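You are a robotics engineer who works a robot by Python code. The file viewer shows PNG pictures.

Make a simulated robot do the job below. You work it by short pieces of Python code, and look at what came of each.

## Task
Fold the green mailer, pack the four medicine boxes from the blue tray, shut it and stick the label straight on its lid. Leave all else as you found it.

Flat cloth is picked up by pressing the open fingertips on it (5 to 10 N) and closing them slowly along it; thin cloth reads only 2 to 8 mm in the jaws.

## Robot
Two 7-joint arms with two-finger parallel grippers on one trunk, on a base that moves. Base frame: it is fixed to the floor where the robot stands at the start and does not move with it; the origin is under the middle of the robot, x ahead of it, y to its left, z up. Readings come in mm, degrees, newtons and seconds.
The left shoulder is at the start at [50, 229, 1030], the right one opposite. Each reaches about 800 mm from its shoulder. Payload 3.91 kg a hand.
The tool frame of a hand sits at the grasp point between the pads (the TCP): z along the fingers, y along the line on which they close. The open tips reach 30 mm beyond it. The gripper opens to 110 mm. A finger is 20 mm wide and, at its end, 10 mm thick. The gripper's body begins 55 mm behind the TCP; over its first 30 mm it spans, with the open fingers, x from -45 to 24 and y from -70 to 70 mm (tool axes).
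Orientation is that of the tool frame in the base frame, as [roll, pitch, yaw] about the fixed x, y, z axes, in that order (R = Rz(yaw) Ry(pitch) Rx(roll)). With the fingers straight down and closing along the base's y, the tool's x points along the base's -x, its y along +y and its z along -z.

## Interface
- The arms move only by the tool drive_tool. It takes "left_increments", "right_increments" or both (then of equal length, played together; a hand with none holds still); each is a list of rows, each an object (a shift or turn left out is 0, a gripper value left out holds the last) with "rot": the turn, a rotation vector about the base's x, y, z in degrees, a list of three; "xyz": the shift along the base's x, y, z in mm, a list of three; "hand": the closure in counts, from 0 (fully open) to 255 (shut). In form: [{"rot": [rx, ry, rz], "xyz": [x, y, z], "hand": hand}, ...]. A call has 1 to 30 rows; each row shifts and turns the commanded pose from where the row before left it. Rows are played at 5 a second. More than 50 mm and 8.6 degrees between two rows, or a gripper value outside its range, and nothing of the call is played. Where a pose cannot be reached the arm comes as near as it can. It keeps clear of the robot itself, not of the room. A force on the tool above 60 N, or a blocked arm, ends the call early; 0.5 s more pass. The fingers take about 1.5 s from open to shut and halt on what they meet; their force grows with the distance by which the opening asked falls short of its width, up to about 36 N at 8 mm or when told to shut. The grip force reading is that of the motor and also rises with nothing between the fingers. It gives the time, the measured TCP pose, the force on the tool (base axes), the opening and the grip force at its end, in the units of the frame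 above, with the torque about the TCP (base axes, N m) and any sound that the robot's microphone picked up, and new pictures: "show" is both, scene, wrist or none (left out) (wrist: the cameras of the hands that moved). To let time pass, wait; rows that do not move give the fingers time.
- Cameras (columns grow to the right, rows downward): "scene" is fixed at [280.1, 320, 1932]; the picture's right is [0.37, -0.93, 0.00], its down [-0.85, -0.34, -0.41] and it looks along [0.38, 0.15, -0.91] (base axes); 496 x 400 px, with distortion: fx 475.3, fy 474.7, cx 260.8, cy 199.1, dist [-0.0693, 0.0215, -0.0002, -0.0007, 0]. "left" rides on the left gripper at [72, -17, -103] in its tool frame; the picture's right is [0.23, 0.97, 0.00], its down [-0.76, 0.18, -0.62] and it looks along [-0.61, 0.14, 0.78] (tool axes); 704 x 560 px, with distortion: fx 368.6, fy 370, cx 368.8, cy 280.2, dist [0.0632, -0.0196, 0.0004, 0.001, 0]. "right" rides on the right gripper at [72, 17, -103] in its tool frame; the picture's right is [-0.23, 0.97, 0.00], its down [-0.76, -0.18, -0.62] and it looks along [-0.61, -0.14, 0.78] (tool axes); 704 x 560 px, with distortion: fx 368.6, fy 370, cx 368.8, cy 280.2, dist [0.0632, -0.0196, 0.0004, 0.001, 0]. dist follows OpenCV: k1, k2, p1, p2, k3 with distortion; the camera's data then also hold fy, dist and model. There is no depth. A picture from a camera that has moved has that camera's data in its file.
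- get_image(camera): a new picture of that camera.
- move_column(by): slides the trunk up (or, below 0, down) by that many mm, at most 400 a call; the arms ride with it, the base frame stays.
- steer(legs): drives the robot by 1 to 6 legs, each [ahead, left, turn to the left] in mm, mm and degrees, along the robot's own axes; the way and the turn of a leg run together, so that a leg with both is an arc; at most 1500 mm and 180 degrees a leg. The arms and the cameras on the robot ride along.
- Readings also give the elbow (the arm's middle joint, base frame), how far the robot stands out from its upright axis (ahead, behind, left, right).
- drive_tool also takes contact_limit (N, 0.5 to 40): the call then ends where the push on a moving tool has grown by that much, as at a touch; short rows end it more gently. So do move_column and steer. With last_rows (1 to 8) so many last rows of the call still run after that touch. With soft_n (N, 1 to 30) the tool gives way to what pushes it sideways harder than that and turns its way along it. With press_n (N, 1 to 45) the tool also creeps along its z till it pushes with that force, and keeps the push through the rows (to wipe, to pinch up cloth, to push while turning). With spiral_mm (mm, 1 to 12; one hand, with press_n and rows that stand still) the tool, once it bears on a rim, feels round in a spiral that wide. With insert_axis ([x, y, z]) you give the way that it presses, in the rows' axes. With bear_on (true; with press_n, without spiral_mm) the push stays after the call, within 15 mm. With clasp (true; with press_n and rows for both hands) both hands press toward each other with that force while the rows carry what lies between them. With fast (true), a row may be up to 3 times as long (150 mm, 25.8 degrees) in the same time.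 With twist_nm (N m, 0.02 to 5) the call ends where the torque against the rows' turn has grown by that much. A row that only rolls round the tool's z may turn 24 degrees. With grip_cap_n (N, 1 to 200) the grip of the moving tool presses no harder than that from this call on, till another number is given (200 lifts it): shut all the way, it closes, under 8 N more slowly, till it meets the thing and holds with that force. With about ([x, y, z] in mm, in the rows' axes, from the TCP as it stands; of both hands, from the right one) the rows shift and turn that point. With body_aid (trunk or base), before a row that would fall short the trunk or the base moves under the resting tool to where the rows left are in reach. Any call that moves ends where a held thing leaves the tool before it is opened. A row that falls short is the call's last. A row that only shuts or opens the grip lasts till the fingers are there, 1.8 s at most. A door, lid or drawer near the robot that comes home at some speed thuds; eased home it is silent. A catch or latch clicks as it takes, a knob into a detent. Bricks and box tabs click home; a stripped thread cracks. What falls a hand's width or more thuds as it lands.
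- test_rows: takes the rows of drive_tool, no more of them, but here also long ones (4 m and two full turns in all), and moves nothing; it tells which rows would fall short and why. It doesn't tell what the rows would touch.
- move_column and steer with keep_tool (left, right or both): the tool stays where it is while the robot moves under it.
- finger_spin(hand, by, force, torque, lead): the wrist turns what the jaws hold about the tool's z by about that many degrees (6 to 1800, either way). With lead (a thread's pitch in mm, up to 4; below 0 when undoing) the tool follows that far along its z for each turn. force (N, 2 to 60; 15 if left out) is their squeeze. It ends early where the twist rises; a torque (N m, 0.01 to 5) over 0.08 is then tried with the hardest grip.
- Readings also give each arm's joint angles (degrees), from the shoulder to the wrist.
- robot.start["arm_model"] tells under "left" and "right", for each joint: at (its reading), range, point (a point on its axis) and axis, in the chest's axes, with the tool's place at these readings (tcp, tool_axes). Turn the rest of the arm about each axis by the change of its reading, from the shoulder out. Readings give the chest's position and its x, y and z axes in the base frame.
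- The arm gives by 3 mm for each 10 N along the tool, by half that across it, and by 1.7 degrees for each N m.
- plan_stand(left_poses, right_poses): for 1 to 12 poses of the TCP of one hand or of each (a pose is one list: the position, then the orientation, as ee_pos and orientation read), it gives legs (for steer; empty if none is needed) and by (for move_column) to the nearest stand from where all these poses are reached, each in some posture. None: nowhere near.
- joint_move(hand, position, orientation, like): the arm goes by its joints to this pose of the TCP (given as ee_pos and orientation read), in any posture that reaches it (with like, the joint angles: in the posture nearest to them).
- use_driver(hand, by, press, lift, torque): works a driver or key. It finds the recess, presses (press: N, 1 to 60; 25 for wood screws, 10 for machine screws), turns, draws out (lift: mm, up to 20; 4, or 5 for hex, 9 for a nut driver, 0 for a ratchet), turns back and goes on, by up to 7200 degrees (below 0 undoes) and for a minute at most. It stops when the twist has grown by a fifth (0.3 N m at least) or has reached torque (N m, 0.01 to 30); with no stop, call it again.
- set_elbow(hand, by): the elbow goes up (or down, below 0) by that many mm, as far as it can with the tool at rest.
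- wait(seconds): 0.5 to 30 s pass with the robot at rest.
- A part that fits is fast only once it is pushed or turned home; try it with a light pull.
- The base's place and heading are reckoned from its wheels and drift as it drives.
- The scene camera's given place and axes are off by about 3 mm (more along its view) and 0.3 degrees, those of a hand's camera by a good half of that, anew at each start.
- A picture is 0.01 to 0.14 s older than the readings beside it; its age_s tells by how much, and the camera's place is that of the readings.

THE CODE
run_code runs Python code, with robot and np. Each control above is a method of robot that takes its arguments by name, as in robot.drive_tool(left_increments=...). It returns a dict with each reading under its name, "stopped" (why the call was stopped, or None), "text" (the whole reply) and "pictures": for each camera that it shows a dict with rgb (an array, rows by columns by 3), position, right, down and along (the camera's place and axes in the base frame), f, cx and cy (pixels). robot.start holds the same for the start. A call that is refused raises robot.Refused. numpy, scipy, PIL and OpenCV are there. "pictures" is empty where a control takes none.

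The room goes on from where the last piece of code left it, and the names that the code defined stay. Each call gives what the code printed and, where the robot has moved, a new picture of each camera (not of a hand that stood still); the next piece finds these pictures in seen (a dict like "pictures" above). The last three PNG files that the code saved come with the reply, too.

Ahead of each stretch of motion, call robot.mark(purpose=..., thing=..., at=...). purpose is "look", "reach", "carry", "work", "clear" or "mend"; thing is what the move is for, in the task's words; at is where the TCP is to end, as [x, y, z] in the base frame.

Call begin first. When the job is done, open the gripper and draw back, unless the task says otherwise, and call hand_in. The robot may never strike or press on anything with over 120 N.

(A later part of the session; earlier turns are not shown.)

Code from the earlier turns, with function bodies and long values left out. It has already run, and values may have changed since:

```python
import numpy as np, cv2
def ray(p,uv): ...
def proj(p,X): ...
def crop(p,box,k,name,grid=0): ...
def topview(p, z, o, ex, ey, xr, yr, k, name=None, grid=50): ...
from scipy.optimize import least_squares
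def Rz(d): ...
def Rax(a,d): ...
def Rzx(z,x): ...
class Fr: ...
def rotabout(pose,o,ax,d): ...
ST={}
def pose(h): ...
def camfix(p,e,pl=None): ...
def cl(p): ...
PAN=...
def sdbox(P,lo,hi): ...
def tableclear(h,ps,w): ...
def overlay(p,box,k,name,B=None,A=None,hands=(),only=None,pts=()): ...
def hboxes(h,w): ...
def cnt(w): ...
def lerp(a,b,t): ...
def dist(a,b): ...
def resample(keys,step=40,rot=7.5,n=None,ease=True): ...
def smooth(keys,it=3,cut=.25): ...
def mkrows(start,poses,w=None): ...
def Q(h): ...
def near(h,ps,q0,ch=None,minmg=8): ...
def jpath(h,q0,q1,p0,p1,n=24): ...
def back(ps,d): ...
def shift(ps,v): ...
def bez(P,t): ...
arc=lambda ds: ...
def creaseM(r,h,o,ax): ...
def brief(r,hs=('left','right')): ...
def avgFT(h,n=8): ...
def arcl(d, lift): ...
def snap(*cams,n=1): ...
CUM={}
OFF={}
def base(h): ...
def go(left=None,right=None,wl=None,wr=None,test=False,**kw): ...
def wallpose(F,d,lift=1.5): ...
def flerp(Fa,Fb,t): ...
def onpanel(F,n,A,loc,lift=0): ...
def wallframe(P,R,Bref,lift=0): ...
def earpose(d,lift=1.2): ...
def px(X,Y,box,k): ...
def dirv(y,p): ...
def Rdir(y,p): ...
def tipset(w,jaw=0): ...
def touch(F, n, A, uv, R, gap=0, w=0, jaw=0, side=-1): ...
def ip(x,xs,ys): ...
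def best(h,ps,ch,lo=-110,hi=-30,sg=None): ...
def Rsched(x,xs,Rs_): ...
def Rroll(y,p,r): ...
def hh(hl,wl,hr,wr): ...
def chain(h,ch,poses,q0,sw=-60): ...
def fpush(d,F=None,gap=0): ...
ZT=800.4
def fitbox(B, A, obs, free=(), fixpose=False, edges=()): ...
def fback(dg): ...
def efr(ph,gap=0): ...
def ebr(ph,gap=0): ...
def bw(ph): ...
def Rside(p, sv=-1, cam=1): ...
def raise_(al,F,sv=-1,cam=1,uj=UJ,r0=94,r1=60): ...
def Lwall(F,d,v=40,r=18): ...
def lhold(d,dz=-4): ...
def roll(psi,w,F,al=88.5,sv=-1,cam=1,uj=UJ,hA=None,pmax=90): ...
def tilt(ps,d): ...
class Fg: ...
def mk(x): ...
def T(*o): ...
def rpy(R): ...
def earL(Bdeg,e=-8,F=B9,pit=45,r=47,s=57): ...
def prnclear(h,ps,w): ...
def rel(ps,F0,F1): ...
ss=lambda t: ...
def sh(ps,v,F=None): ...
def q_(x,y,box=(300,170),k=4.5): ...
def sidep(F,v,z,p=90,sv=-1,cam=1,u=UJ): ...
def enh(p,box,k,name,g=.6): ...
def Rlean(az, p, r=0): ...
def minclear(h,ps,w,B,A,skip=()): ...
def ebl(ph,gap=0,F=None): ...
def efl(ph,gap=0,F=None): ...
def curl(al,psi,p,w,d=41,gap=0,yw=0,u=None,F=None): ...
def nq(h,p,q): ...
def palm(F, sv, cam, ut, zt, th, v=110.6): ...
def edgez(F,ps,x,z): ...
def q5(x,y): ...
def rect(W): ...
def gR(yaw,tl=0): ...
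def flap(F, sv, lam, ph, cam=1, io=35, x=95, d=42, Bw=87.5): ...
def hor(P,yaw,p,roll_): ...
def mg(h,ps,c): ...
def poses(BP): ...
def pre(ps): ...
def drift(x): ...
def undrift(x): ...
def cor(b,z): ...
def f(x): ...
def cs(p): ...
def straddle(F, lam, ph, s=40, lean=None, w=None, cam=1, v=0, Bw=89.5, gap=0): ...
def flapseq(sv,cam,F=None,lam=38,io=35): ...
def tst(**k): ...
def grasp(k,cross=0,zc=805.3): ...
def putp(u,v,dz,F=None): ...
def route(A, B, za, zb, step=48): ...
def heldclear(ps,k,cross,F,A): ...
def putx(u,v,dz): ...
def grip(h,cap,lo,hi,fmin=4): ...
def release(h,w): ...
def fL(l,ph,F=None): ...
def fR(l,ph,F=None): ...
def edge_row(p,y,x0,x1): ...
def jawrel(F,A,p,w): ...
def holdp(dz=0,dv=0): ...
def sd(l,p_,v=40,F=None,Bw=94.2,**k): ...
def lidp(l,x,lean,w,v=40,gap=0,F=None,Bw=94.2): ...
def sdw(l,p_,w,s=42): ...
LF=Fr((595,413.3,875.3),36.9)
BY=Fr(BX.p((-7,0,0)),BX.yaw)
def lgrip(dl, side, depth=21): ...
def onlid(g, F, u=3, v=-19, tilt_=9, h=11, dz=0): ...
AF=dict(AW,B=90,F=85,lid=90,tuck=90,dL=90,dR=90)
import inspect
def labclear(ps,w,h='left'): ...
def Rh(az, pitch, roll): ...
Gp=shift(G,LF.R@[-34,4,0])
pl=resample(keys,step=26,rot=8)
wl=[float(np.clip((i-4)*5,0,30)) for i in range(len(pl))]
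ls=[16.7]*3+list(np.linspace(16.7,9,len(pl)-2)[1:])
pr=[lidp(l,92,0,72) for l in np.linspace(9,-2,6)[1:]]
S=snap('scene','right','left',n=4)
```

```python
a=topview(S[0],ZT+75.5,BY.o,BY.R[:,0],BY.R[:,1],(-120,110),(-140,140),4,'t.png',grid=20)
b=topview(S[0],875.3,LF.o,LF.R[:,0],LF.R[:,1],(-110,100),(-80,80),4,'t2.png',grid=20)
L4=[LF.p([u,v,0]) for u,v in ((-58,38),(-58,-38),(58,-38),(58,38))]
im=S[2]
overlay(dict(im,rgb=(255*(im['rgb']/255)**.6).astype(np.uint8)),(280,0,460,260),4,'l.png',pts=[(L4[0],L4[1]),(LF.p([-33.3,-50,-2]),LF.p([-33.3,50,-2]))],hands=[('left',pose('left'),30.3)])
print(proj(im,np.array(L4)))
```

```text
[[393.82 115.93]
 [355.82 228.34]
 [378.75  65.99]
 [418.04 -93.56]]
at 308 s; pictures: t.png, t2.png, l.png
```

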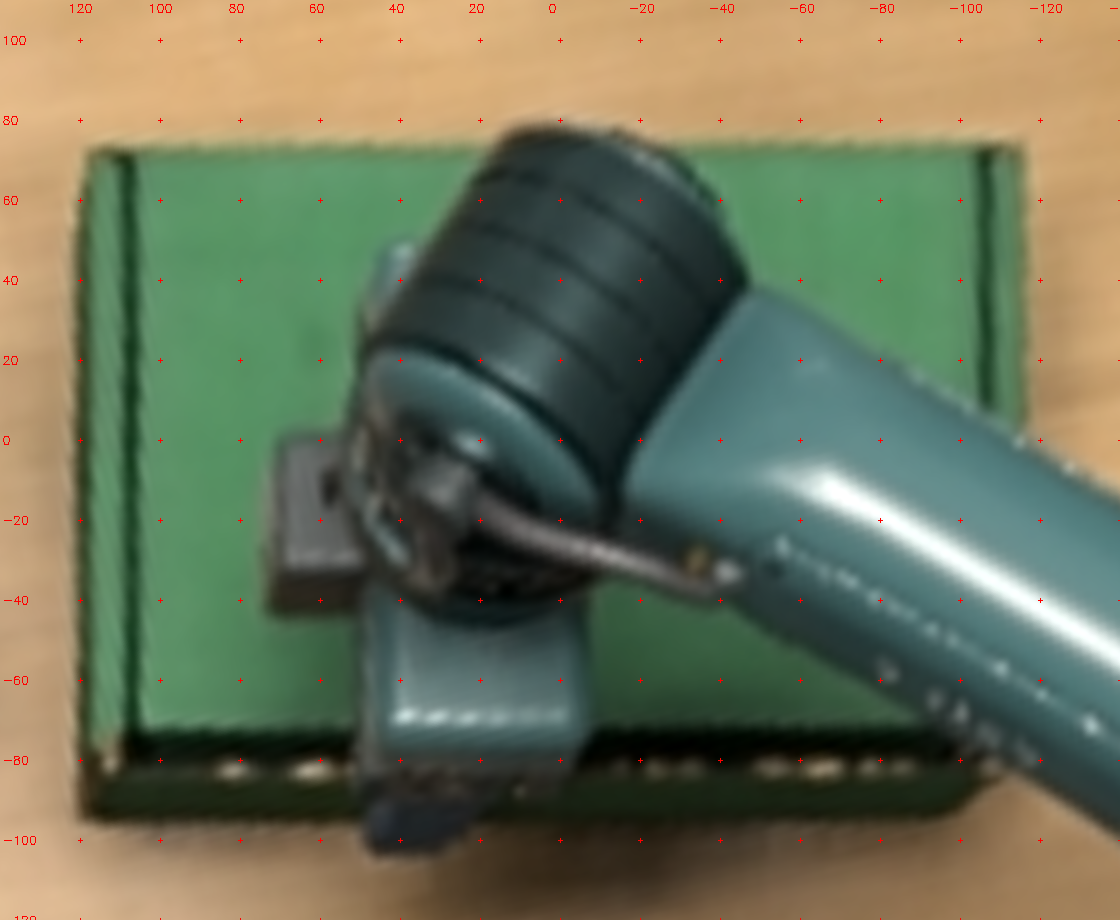

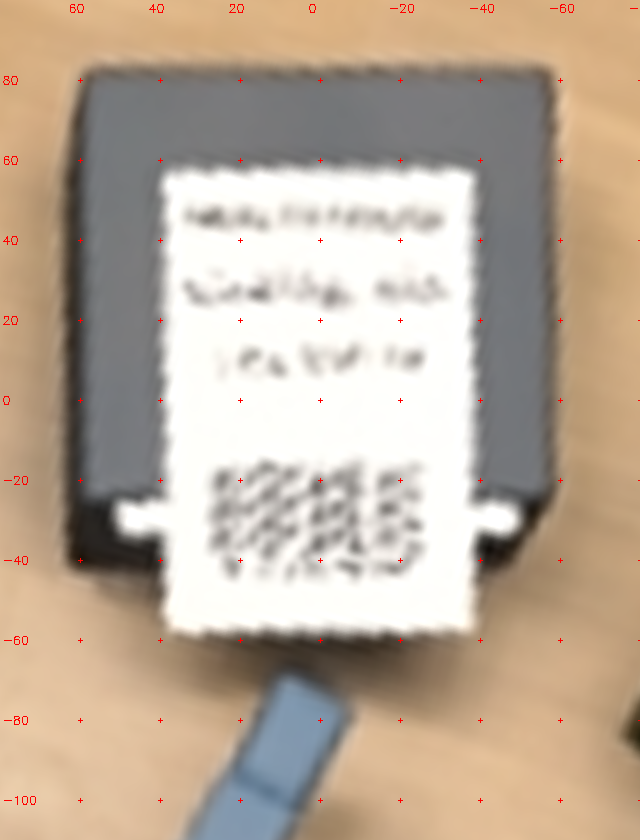

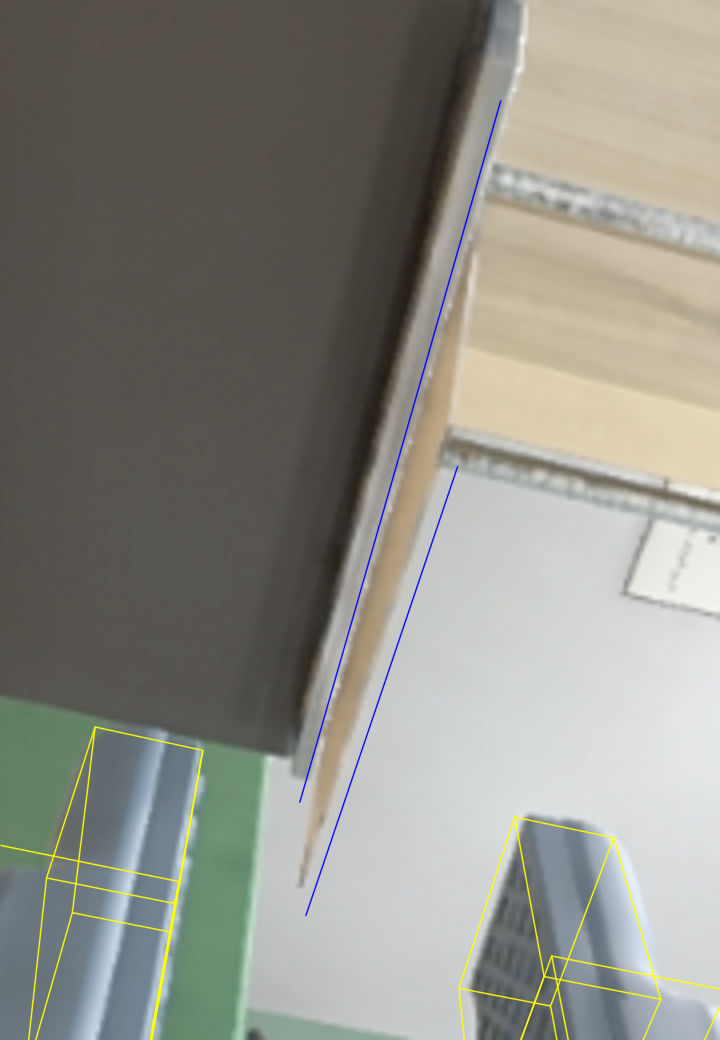

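```python
enh(S[2],(370,50,420,130),10,'l.png',.8)
enh(S[2],(335,170,385,235),10,'l2.png',.8)
def fl(x):
    F=Fr(LF.p(x),LF.yaw)
    return np.r_[proj(S[2],F.p([-58,38,0]))-[391.5,107.5],proj(S[2],F.p([-58,-38,0]))-[354.7,221],.5*x[1]]
o=least_squares(fl,[0,0,0]);print(o.x,o.fun)
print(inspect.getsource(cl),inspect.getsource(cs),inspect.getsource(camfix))
```

```text
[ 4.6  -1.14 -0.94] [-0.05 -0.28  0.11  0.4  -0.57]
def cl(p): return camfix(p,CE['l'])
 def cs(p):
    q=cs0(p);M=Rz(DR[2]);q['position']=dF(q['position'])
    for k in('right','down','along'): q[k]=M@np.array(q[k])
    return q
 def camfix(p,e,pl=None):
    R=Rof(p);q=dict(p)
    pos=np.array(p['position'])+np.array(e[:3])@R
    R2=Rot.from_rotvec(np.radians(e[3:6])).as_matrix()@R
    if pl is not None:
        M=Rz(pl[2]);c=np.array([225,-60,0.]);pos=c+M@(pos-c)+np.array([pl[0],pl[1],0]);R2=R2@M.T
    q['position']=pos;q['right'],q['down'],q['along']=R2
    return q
at 308 s; pictures: l.png, l2.png
```

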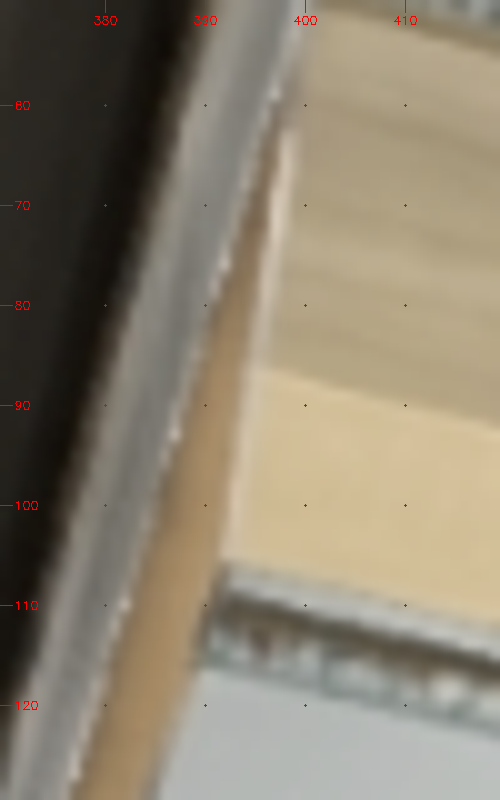

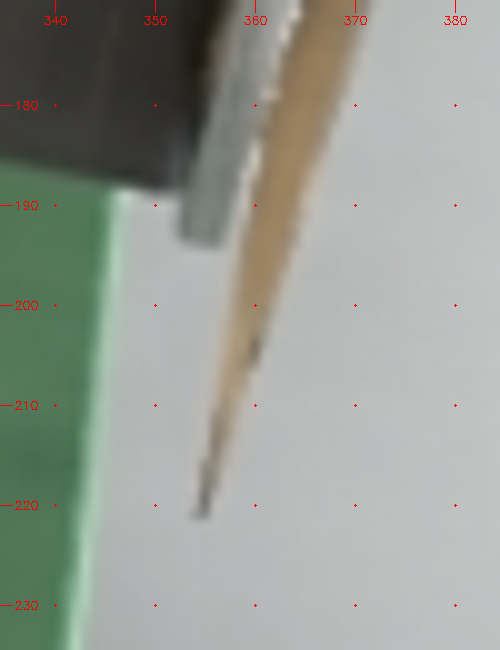

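```python
def fl(x):
    F=Fr(LF.p(x),LF.yaw)
    return np.r_[proj(S[2],F.p([-58,38,0]))-[393,105],proj(S[2],F.p([-58,-38,0]))-[354.3,221.3],.5*x[1]]
o=least_squares(fl,[0,0,0]);print(o.x,o.fun)
LF2=Fr(LF.p([3.5,0,-.3]),LF.yaw)
BZ=Fr(BY.p([.3,.3,0]),BY.yaw)
RV=Rzx((0,0,-1.),(0,-1,0))
def rtip(u,v,h,F=None): return (F or BZ).pose(np.array([u,v,75.0+h+30]),RV)
g=lgrip(30,1,20.5);G=LF2.pose(*g)
RW=rtip(35,-24,62)
P=onlid(g,BZ,u=0,v=-21,tilt_=9,h=14)
print(G[0],P[0],RW[0],nq('left',P,Q('left')),nq('right',RW,Q('right')))
print(minclear('left',P,0,BZ,AF),tableclear('left',P,0),hh(P,0,rtip(45,-21,3),0),hh(P,0,rtip(20,-21,3),0),hh(P,0,RW,0))
print(tst(left=[G,shift(G,[0,0,40]),shift(P,[0,0,25]),P],right=[RW,RW,RW,rtip(48,-21,0)]))
print(base('left')[0],pose('left')[0],CUM['left'][0],[x[0].round(1) for x in OFF['left'][-5:]])
print(PAN)
```

```text
[ 3.54  0.77 -0.98] [-0.49  0.01  0.76  0.01  0.39]
[534.03 386.28 875.  ] [615.12 180.78 894.16] [719.68 175.48 967.4 ] (array([ 61.76,  28.04, -96.85, 111.25, -26.42, -64.31,  10.55]), '') (array([ 96.68,  -7.68, -97.79,  28.  , -79.24,  91.8 , 117.21]), '')
(4, 'F-/lid') 44.01880427273295 66 42 72
right hand would fall short: row 4 (row 4: the arm is stretched; short by 6.0 mm and 0.0 degrees; no clear posture reaches the last pose from here; it does with the base 100.0 mm ahead and 0.0 to the left; it does with the tool turned by [2.0, -15.0, 0.0] degrees about the base axes; with body_aid the robot looks for a place from which the rows are in reach)
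[502.04 367.24 874.97] [501.9 366.4 874.1] [500.22 366.85 874.72] [array([ 1.9, -0. ,  2.1]), array([0.9, 1.4, 0.1]), array([ 2.7, -0.3, -0.1]), array([2. , 1. , 0.1]), array([ 1.6, -0.2, -0.9])]
{'base': (None, None, None, [(-74, -114), (74, -114), (74, 114), (-74, 114)]), 'F': ('base', (-74, 0), (0, 1), [(-74, -112.5), (-145.5, -112.5), (-145.5, 112.5), (-74, 112.5)]), 'B': ('base', (74, 0), (0, -1), [(74, -112.5), (146.5, -112.5), (146.5, 112.5), (74, 112.5)]), 'lid': ('B', (146.5, 0), (0, -1), [(146.5, -105), (290.5, -105), (290.5, 105), (146.5, 105)]), 'tuck': ('lid', (290.5, 0), (0, -1), [(290.5, -100), (338, -100), (351, -94), (356, -80), (356, 80), (351, 94), (338, 100), (290.5, 100)]), 'eFL': ('F', (0, 112.5), (1, 0), [(-77, 112.5), (-77, 181.5), (-128, 181.5), (-140.5, 157), (-144, 112.5)]), 'eBL': ('B', (0, 112.5), (1, 0), [(77, 112.5), (77, 181.5), (128, 181.5), (140.5, 157), (144, 112.5)]), 'dL': ('lid', (0, 105), (1, 0), [(148, 105), (153, 120), (165, 137), (185, 153), (209, 166.5), (261, 166.5), (283, 105)]), 'oL': ('base', (0, 114), (1, 0), [(-76, 114), (-76, 187), (76, 187), (76, 114)]), 'sL': ('oL', (0, 187), (1, 0), [(-71, 187), (-71, 193), (71, 193), (71, 187)]), 'iL': ('sL', (0, 193), (1, 0), [(-71, 193), (-69, 262), (69, 262), (71, 193)]), 'eFR': ('F', (0, -112.5), (-1, 0), [(-77, -112.5), (-77, -181.5), (-128, -181.5), (-140.5, -157), (-144, -112.5)]), 'eBR': ('B', (0, -112.5), (-1, 0), [(77, -112.5), (77, -181.5), (128, -181.5), (140.5, -157), (144, -112.5)]), 'dR': ('lid', (0, -105), (-1, 0), [(148, -105), (153, -120), (165, -137), (185, -153), (209, -166.5), (261, -166.5), (283, -105)]), 'oR': ('base', (0, -114), (-1, 0), [(-76, -114), (-76, -187), (76, -187), (76, -114)]), 'sR': ('oR', (0, -187), (-1, 0), [(-71, -187), (-71, -193), (71, -193),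 (71, -187)]), 'iR': ('sR', (0, -193), (-1, 0), [(-71, -193), (-69, -262), (69, -262), (71, -193)])}
at 308 s; pictures: scene
```

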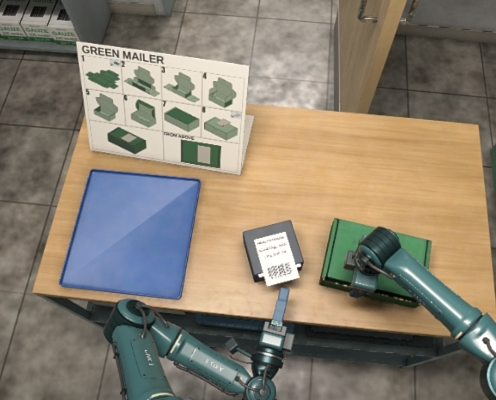

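```python
def rtip(u,v,h,lean=15,w=0,F=None):
    R=Rax((0,1,0),-lean)@RV;T=tipset(w)@R.T;lo=T[T[:,2]<T[:,2].min()+.01].mean(0)
    return (F or BZ).pose(np.array([u,v,75.0+h])-lo,R)
for ln in (10,14,18):
  for u,v in ((52,-21),(52,5),(0,-21),(-50,-21),(-50,-48)):
    print(ln,u,v,nq('right',rtip(u,v,0,ln),Q('right'))[0].round(),hh(P,0,rtip(u,v,2,ln),0))
RW=rtip(42,-24,62,14)
print(hh(P,0,RW,0))
print(tst(right=[RW,rtip(52,-21,0,14),rtip(52,5,0,14),rtip(-50,5,0,14),rtip(-50,-48,0,14)]))
```

```text
10 52 -21 [  93.   -3. -105.   41.  -82.   75.  125.] 58
10 52 5 [  93.   -7. -104.   36.  -82.   75.  125.] 58
10 0 -21 [  96.    8. -105.   65.  -86.   74.  139.] 23
10 -50 -21 [  95.   15. -100.   82.  -93.   77.  150.] -5
10 -50 -48 [  95.   19. -101.   84.  -93.   76.  148.] 8
14 52 -21 [  94.    1. -105.   49.  -86.   71.  131.] 52
14 52 5 [  94.   -3. -104.   45.  -86.   72.  131.] 52
14 0 -21 [  97.   10. -105.   70.  -91.   71.  144.] 21
14 -50 -21 [  95.   16. -101.   86.  -97.   75.  153.] -5
14 -50 -48 [  95.   20. -101.   88.  -97.   74.  152.] 8
18 52 -21 [  95.    4. -105.   56.  -91.   68.  136.] 46
18 52 5 [  94.   -0. -105.   53.  -91.   68.  137.] 46
18 0 -21 [  97.   12. -105.   76.  -95.   68.  148.] 18
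18 -50 -21 [  95.   17. -101.   90. -102.   73.  157.] -5
18 -50 -48 [  95.   22. -101.   92. -102.   72.  155.] 8
83
every row is in reach
at 308 s; pictures: scene
```

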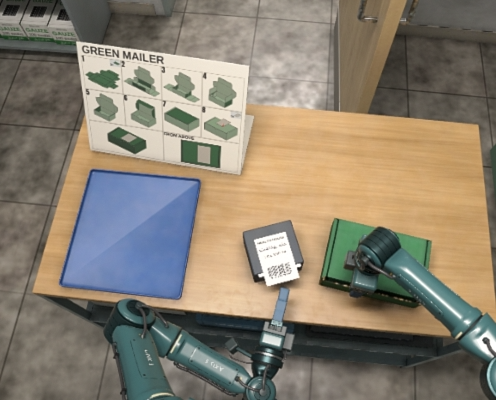

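```python
b=base('right')
pr=resample(smooth([b,shift(b,[0,0,48]),RW],2),step=28,rot=6)
n=len(pr)
pl=resample([base('left'),G],n=n)
wl=[30-10*min(1,(i+1)/3) for i in range(n)]
wr=[72 if i<1 else max(0,72-72*(i)/(n-2)) for i in range(n)]
print(n,[p_[0].round() for p_ in pr],wr)
robot.mark(purpose='reach',thing='label',at=[float(x) for x in G[0]])
r=go(left=pl,right=pr,wl=wl,wr=wr)
S=snap('scene','right','left',n=4)
enh(S[2],(260,100,460,360),4,'l.png',.7)
a=topview(S[0],875.3,LF.o,LF.R[:,0],LF.R[:,1],(-110,100),(-80,80),4,'t2.png',grid=20)
```

```text
7 [array([620., 227., 915.]), array([625., 225., 940.]), array([645., 215., 952.]), array([667., 204., 958.]), array([691., 193., 962.]), array([714., 182., 966.]), array([725., 176., 968.])] [72, 57.6, 43.2, 28.799999999999997, 14.399999999999999, 0, 0]
t 309.6 stopped: None
  left [534.4, 386.0, 875.0] [90.0, -0.1, 96.8] F [0.0, 0.3, -0.1] meanF None T [-0.02, -0.02, -0.01] w 19.8 g 0.1 q [47.9, 50.5, -102.1, 128.2, -48.7, -95.7, 14.9]
  right [728.2, 175.6, 968.7] [-166.3, 0.0, -82.8] F [0.6, -0.3, -0.1] meanF None T [-0.02, -0.02, -0.01] w 0.0 g 28.1 q [99.6, 3.2, -101.1, 52.6, -84.9, 77.1, 131.0]
   left off target [ 0.4 -0.3  0. ] 0.1 deg
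   right off target [ 3.  -0.6  0.7] 0.4 deg
at 310 s; pictures: scene, right, left, l.png, t2.png
```

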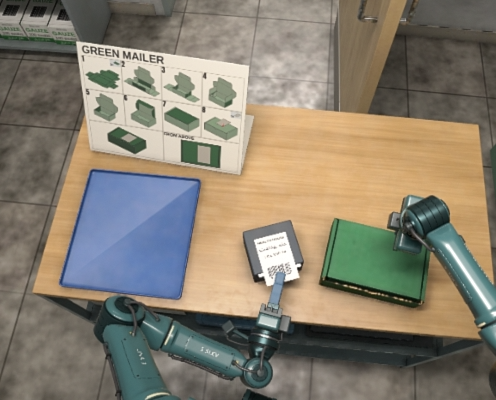

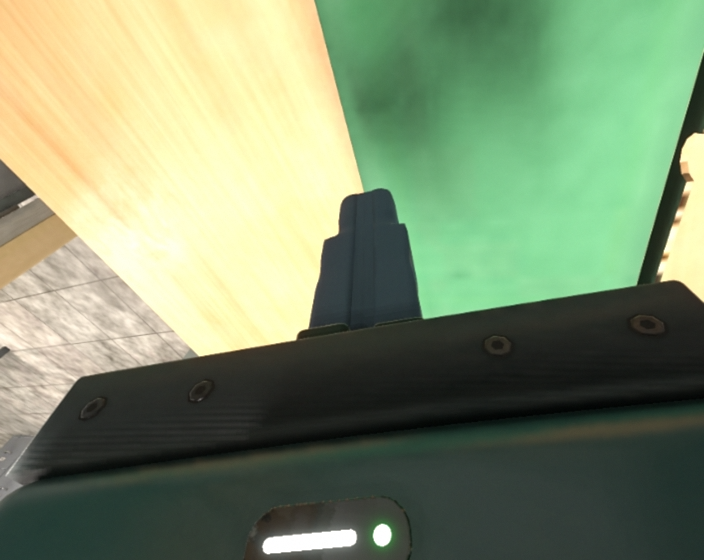

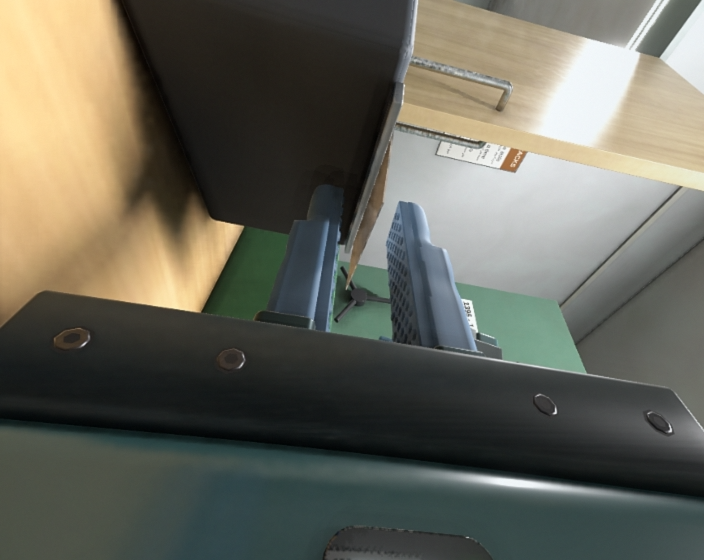

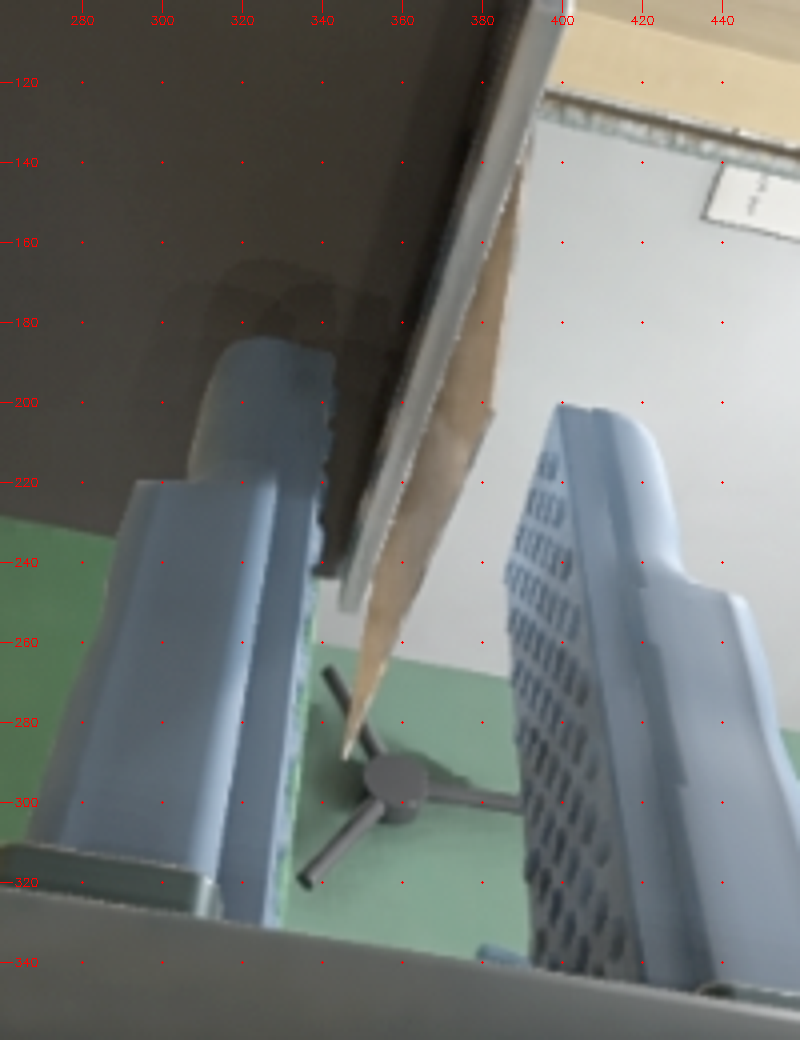

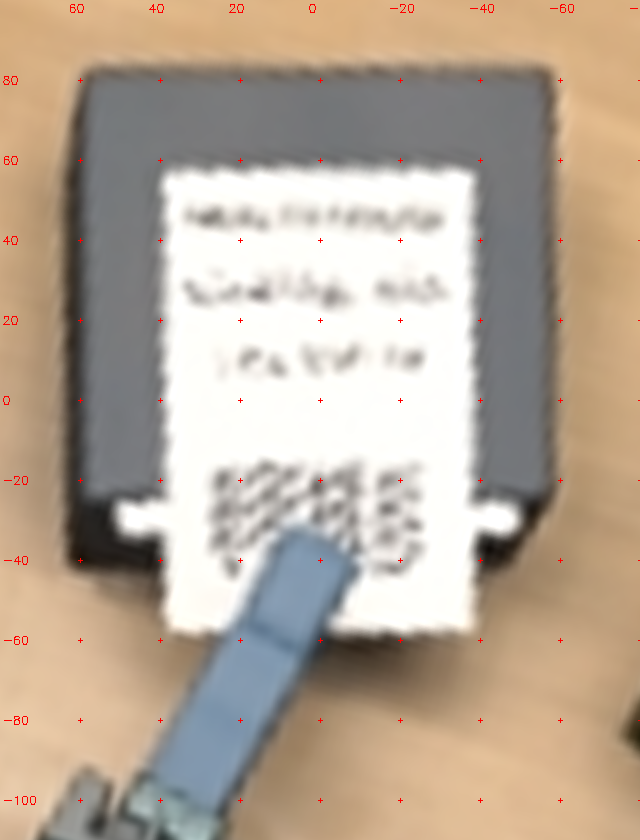

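```python
def fl(x):
    F=Fr(LF.p(x),LF.yaw)
    return np.r_[proj(S[2],F.p([-58,38,0]))-[382.7,202.5],proj(S[2],F.p([-58,-38,0]))-[345.5,289.5],.5*x[1]]
o=least_squares(fl,[0,0,0]);print(o.x,o.fun)
def fb(x): return np.r_[proj(S[2],LF.p([x[0],-50+o.x[1],x[1]]))-[349,252],proj(S[2],LF.p([x[0],50+o.x[1],x[1]]))-[404,83]]
o2=least_squares(fb,[-30,0]);print(o2.x,o2.fun)
p_,R_=pose('left');print([LF.inv(p_+R_@[x,0,30]).round(1) for x in(-10,10)])
a=topview(S[0],ZT+75.5,BZ.o,BZ.R[:,0],BZ.R[:,1],(-120,110),(-140,140),4,'t.png',grid=20)
a=topview(S[1],ZT+75.3,BZ.o,BZ.R[:,0],BZ.R[:,1],(-120,110),(-140,140),4,'t2.png',grid=20)
```

```text
[ 3.05 -0.07  0.28] [-0.17 -0.09  0.29  0.15 -0.04]
[-24.79   0.26] [ 1.25 -7.71 -1.11  4.8 ]
[array([-43.9,  -9.1,  -0.3]), array([-33.9,   8.2,  -0.3])]
at 310 s; pictures: t.png, t2.png
```

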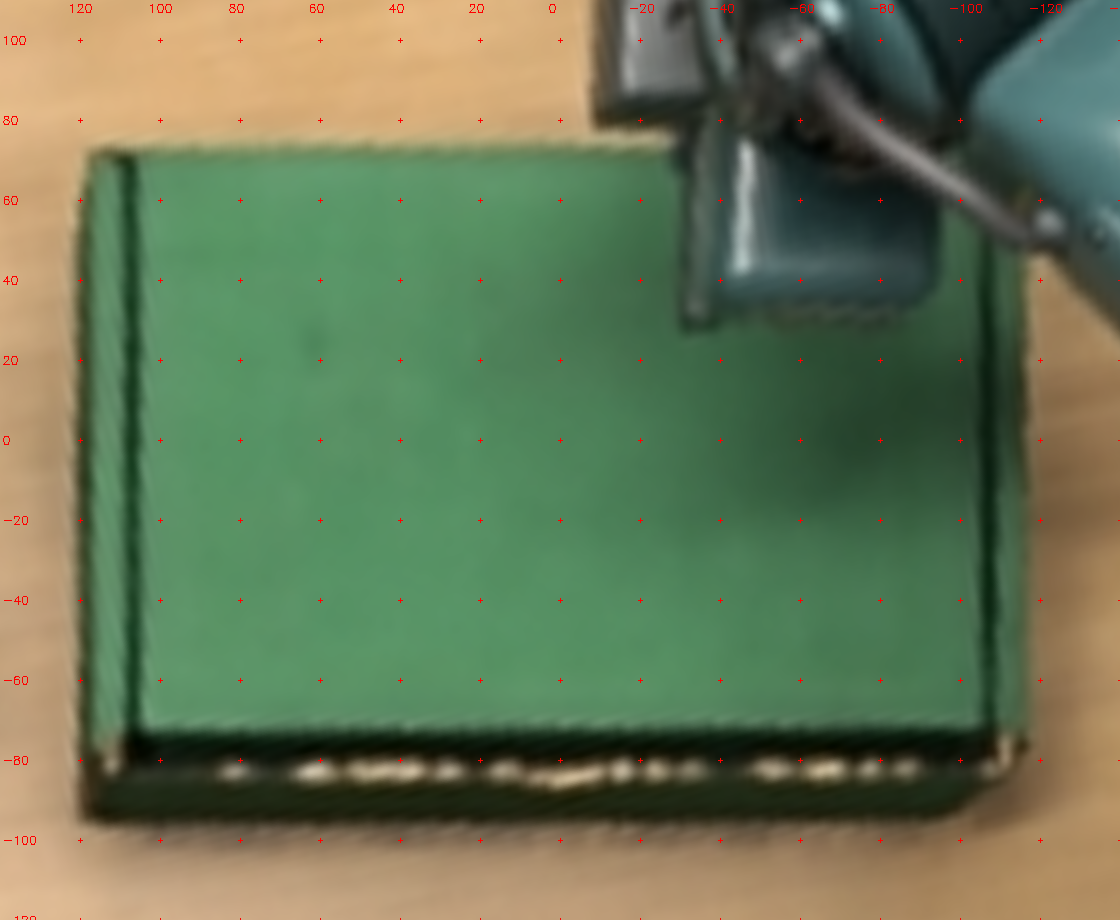

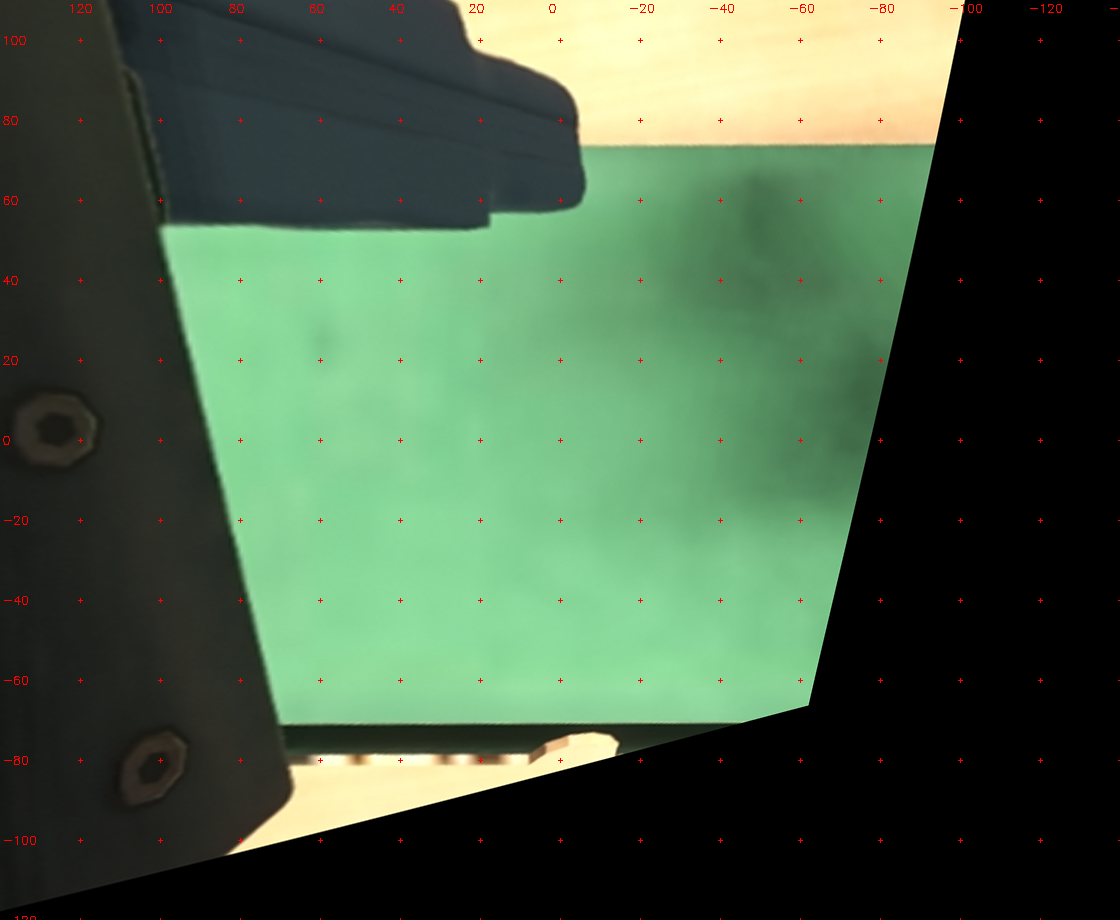

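```python
robot.mark(purpose='reach',thing='label',at=[float(x) for x in G[0]])
ok=grip('left',200,-1,4,10)
print(ok,ST['left_wrist_force'],ST['left_ft_torque'],pose('left')[0])
S=snap('scene','left',n=3)
enh(S[1],(260,100,460,360),4,'l.png',.7)
GH=pose('left')
```

```text
grip 310.1 0.4 35.7
True [0.3, -0.9, 1.5] [0.04, -0.08, 0.16] [534.8 385.5 875.4]
at 310 s; pictures: scene, left, l.png
```

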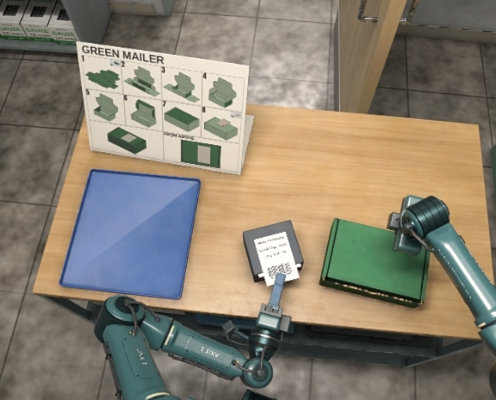

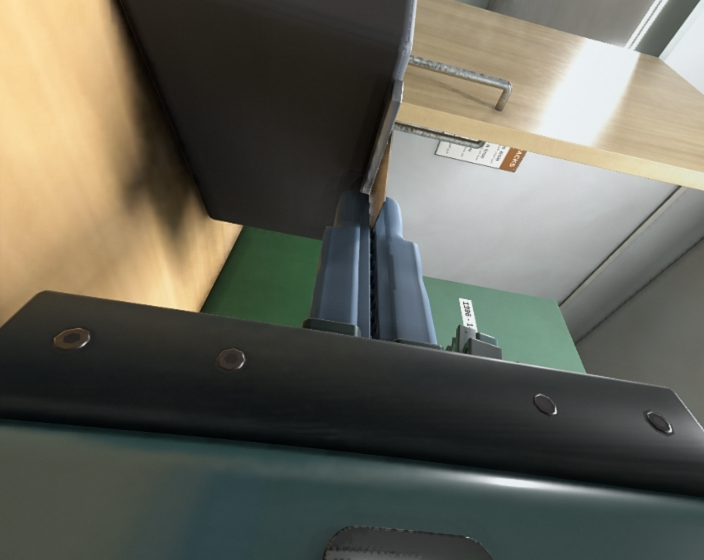

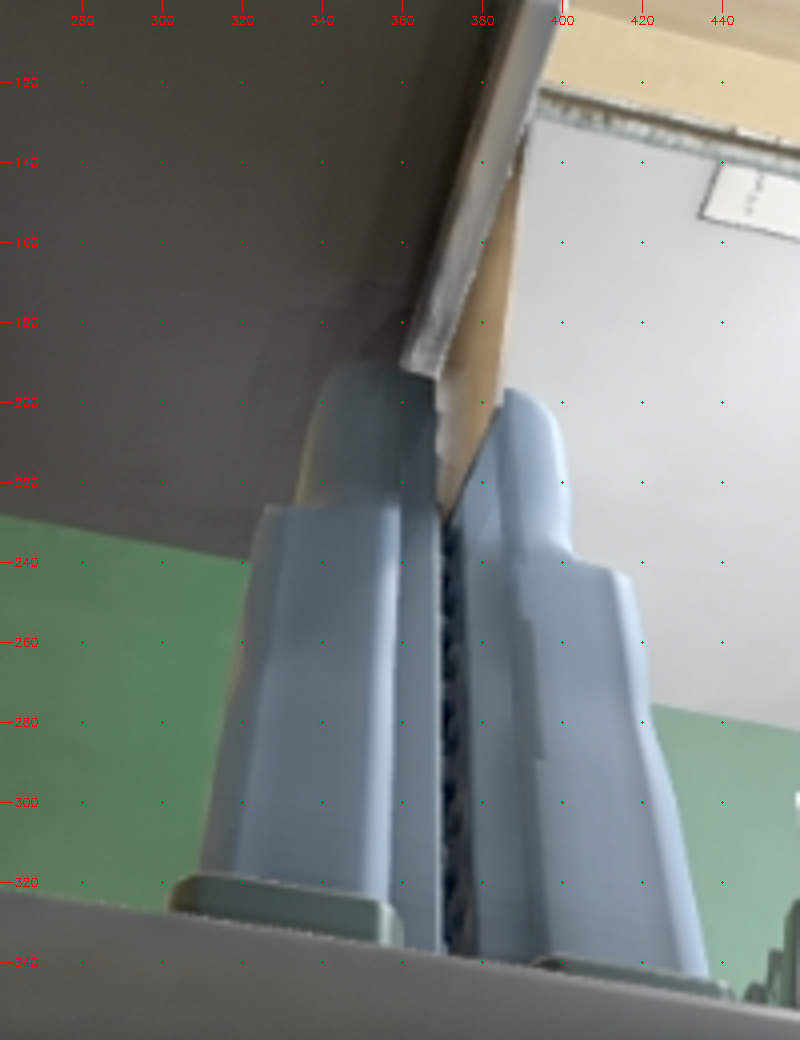

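```python
LF3=Fr(LF.p([3.05,0,.3]),LF.yaw)
gH=(LF3.inv(GH[0]),LF3.R.T@GH[1])
b=base('left');far=LF3.p([58,0,0])
pl=[rotabout(b,far,LF3.R[:,1],d) for d in (2,4.5,7,9)]
pl+=[shift(pl[-1],LF3.R@[-1,0,6]),shift(pl[-1],LF3.R@[-2,0,13]),shift(pl[-1],LF3.R@[-3,0,20])]
print([p_[0].round() for p_ in pl],gH)
robot.mark(purpose='work',thing='label',at=[float(x) for x in pl[-1][0]])
r=go(left=pl,contact_limit=12)
S=snap('scene','left',n=3)
enh(S[1],(260,0,460,300),3.5,'l.png',.7)
a=topview(S[0],875.3,LF.o,LF.R[:,0],LF.R[:,1],(-110,100),(-80,80),4,'t2.png',grid=20)
```

```text
[array([534., 386., 879.]), array([534., 386., 884.]), array([535., 387., 890.]), array([535., 387., 894.]), array([534., 387., 900.]), array([534., 386., 907.]), array([533., 385., 914.])] (array([-67.88,  13.91,  -0.2 ]), array([[ 0.5 , -0.  ,  0.87],
       [ 0.87, -0.  , -0.5 ],
       [ 0.  ,  1.  ,  0.  ]]))
t 312.2 stopped: None
  left [532.3, 385.1, 913.5] [97.9, 4.8, 97.1] F [-0.5, 0.3, -0.6] meanF None T [-0.01, -0.06, 0.0] w 0.4 g 35.8 q [52.3, 53.4, -96.8, 137.9, -34.3, -95.3, 12.4]
   left off target [-0.5 -0.2 -0.8] 0.4 deg
at 312 s; pictures: scene, left, l.png, t2.png
```

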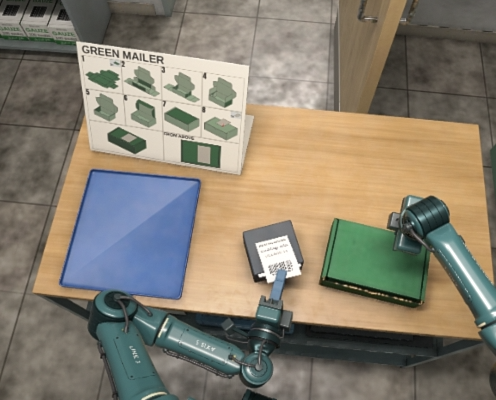

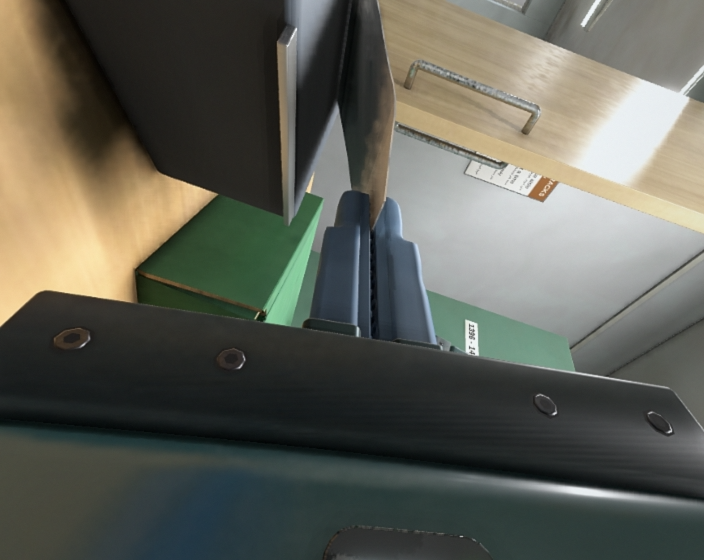

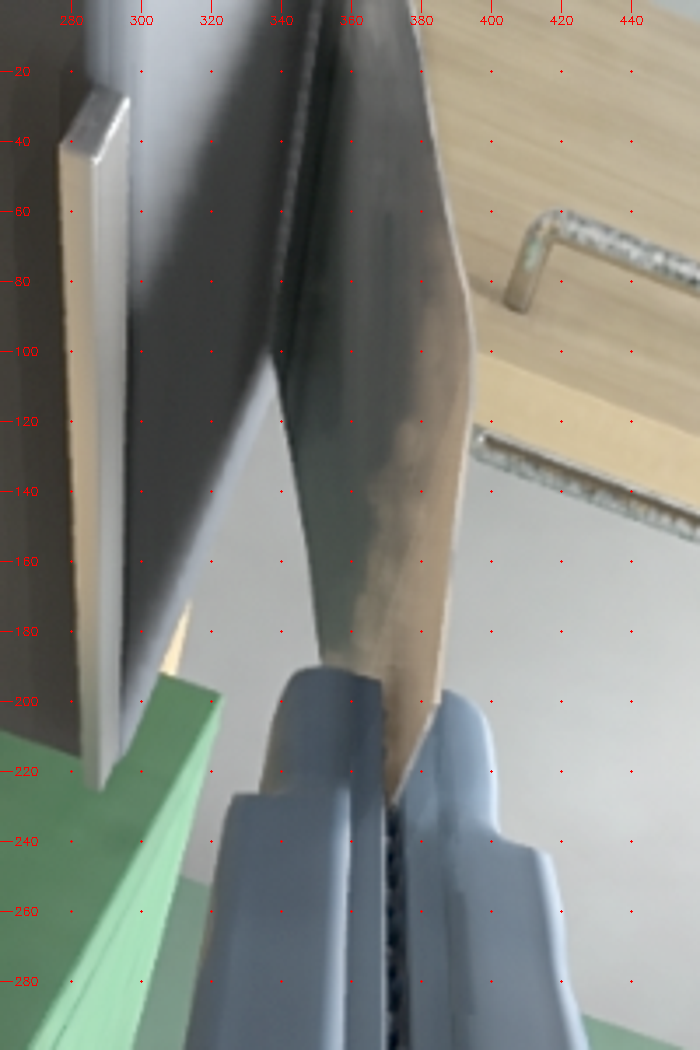

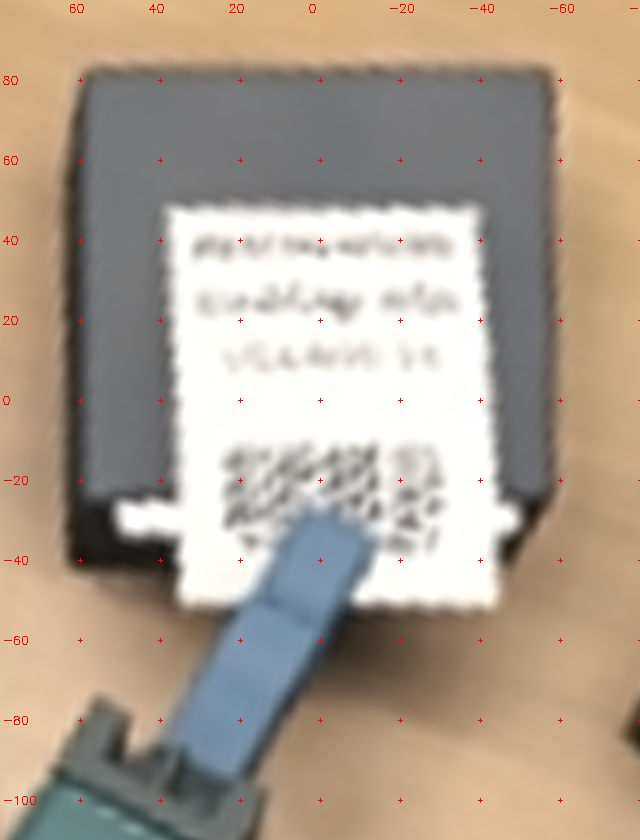

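```python
def onv(p,px,F,v):
    d=ray(p,px)[0];c=np.array(p['position']);dl=F.R.T@d;c_=F.inv(c);return c_+dl*(v-c_[1])/dl[1]
for px in [(385.5,200.5),(390,150),(394.5,115),(393.5,85),(386,40),(378,2)]: print('L',onv(S[1],px,LF3,38).round(1))
for px in [(351,188),(347,155),(342,125),(338,104)]: print('R',onv(S[1],px,LF3,-38).round(1))
enh(S[1],(310,0,410,130),8,'l.png',.55)
enh(S[1],(220,160,340,340),6,'l2.png',.7)
p_,R_=pose('left');print(LF3.inv(p_+R_@[0,0,30]),LF3.inv(S[1]['position']))
```

```text
L [-60.5  38.   37. ]
L [-43.2  38.   33.8]
L [-29.8  38.   31.8]
L [-18.3  38.   28.4]
L [-0.6 38.  21.1]
L [15.2 38.  13.9]
R [ -6.7 -38.   22.8]
R [ 12.3 -38.   14.8]
R [ 30.2 -38.    6.4]
R [ 43.2 -38.    0. ]
[-44.51   0.03  33.79] [-122.29  125.04   31.22]
at 312 s; pictures: l.png, l2.png
```

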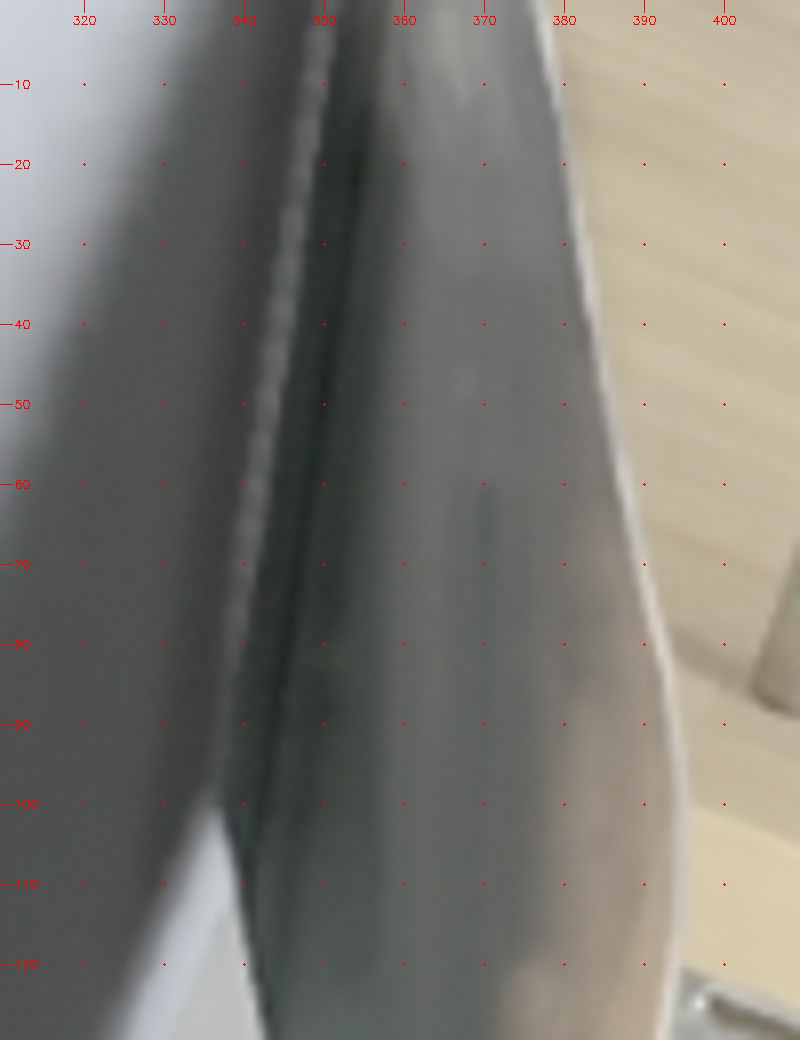

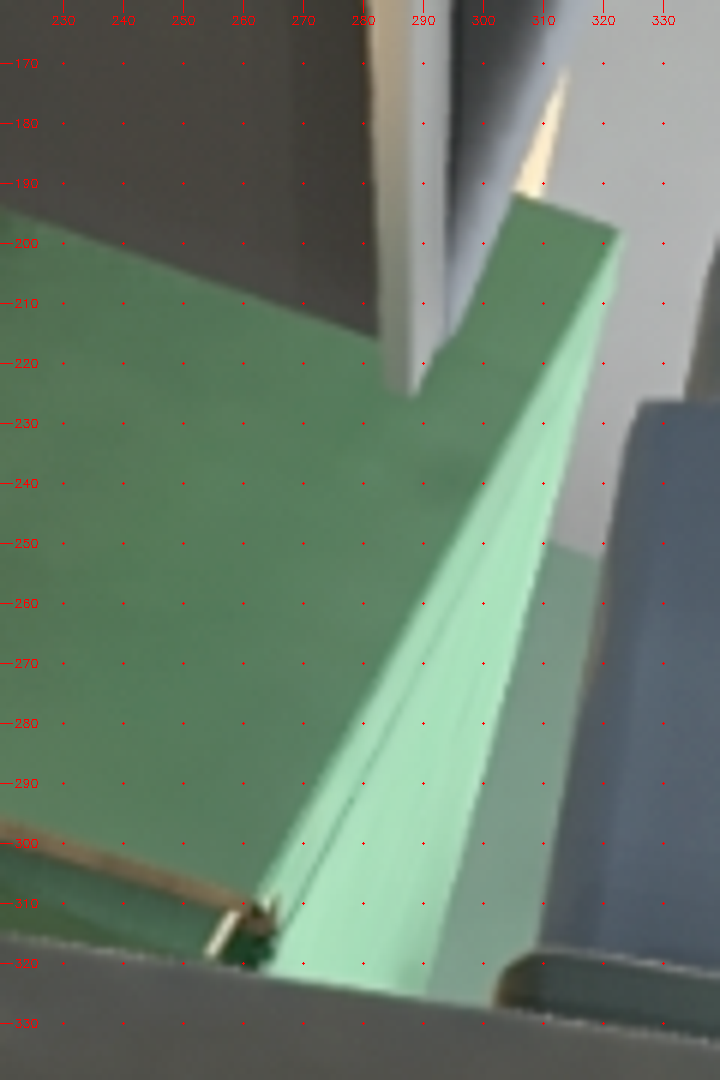

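```python
def lp(F,u,v,h,tilt_,z0=None,yaw=0):
    o=np.array([-40.,0,0]);M=Rz(yaw)@Rax((0,1,0),tilt_);z0=75.0 if z0 is None else z0
    return F.pose(np.array([u,v,z0+h])+M@(gH[0]-o),M@gH[1])
print(dist(lp(LF3,-41.8,0,33.3,9,0),base('left')))
k1=lp(LF3,-40,-6,62,0,0)
k2=lp(BZ,-40,150,72,0,yaw=18)
k3=lp(BZ,-38,55,70,0)
pl=resample(smooth([base('left'),k1,k2,k3],2),step=28,rot=6)
q=Q('left')
for p_ in pl:
    q,t=nq('left',p_,q);tipp=p_[0]+p_[1]@[0,0,30]
    print(p_[0].round(),BZ.inv(tipp).round(),round(prnclear('left',p_,0)),minclear('left',p_,0,BZ,AF),hh(p_,0,pose('right'),0),q.round(),t)
go(left=pl,test=True)
```

```text
(np.float64(1.3570386773694136), np.float64(0.13465969051482277))
[535. 384. 921.] [-93. 205. 118.] 32 (90, 'f-/oL') 217 [ 51.  53. -95. 138. -37. -96.   9.] 
[544. 377. 935.] [-85. 196. 135.] 45 (88, 'f-/oL') 200 [ 51.  52. -94. 136. -40. -94.   6.] 
[564. 361. 942.] [-67. 176. 142.] 40 (77, 'F-/oL') 174 [ 52.  51. -92. 134. -39. -87.   6.] 
[583. 343. 945.] [-51. 153. 145.] 33 (65, 'F-/oL') 148 [ 53.  50. -90. 131. -37. -80.   5.] 
[594. 320. 946.] [-43. 126. 146.] 33 (56, 'body/F') 123 [ 54.  49. -89. 128. -36. -73.   6.] 
[601. 294. 946.] [-40.  97. 146.] 34 (45, 'body/F') 102 [ 56.  47. -89. 126. -36. -68.   6.] 
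[606. 268. 946.] [-40.  68. 145.] 33 (33, 'body/F') 83 [ 57.  45. -90. 124. -35. -62.   6.] 
[608. 255. 945.] [-40.  54. 145.] 33 (27, 'body/F') 73 [ 58.  43. -90. 123. -35. -59.   7.] 
8 rows; every row is in reach
at 312 s; pictures: scene
```

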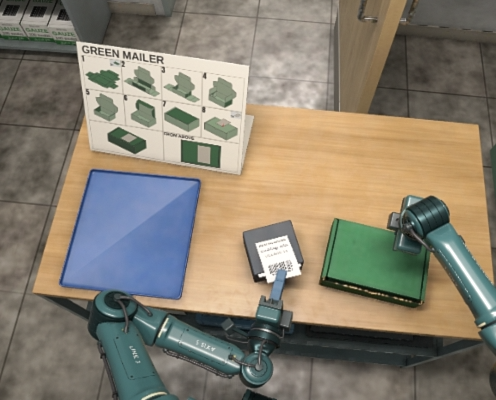

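```python
pl=resample(smooth([base('left'),k1,k2],2),step=26,rot=6)
robot.mark(purpose='carry',thing='label',at=[float(x) for x in pl[-1][0]])
r=go(left=pl)
S=snap('scene','left','right',n=3)
enh(S[1],(240,0,460,300),3.5,'l.png',.7)
a=topview(S[0],ZT+130,BZ.o,BZ.R[:,0],BZ.R[:,1],(-120,110),(20,280),4,'t.png',grid=20)
```

```text
t 313.8 stopped: None
  left [590.6, 340.5, 948.1] [89.9, 0.0, 84.8] F [0.9, 1.0, 0.2] meanF None T [0.01, 0.0, -0.02] w 0.4 g 36.1 q [61.1, 50.7, -96.7, 129.9, -35.1, -79.4, 9.8]
   left off target [-2.3  0.6  0.9] 0.1 deg
at 314 s; pictures: scene, left, l.png, t.png
```

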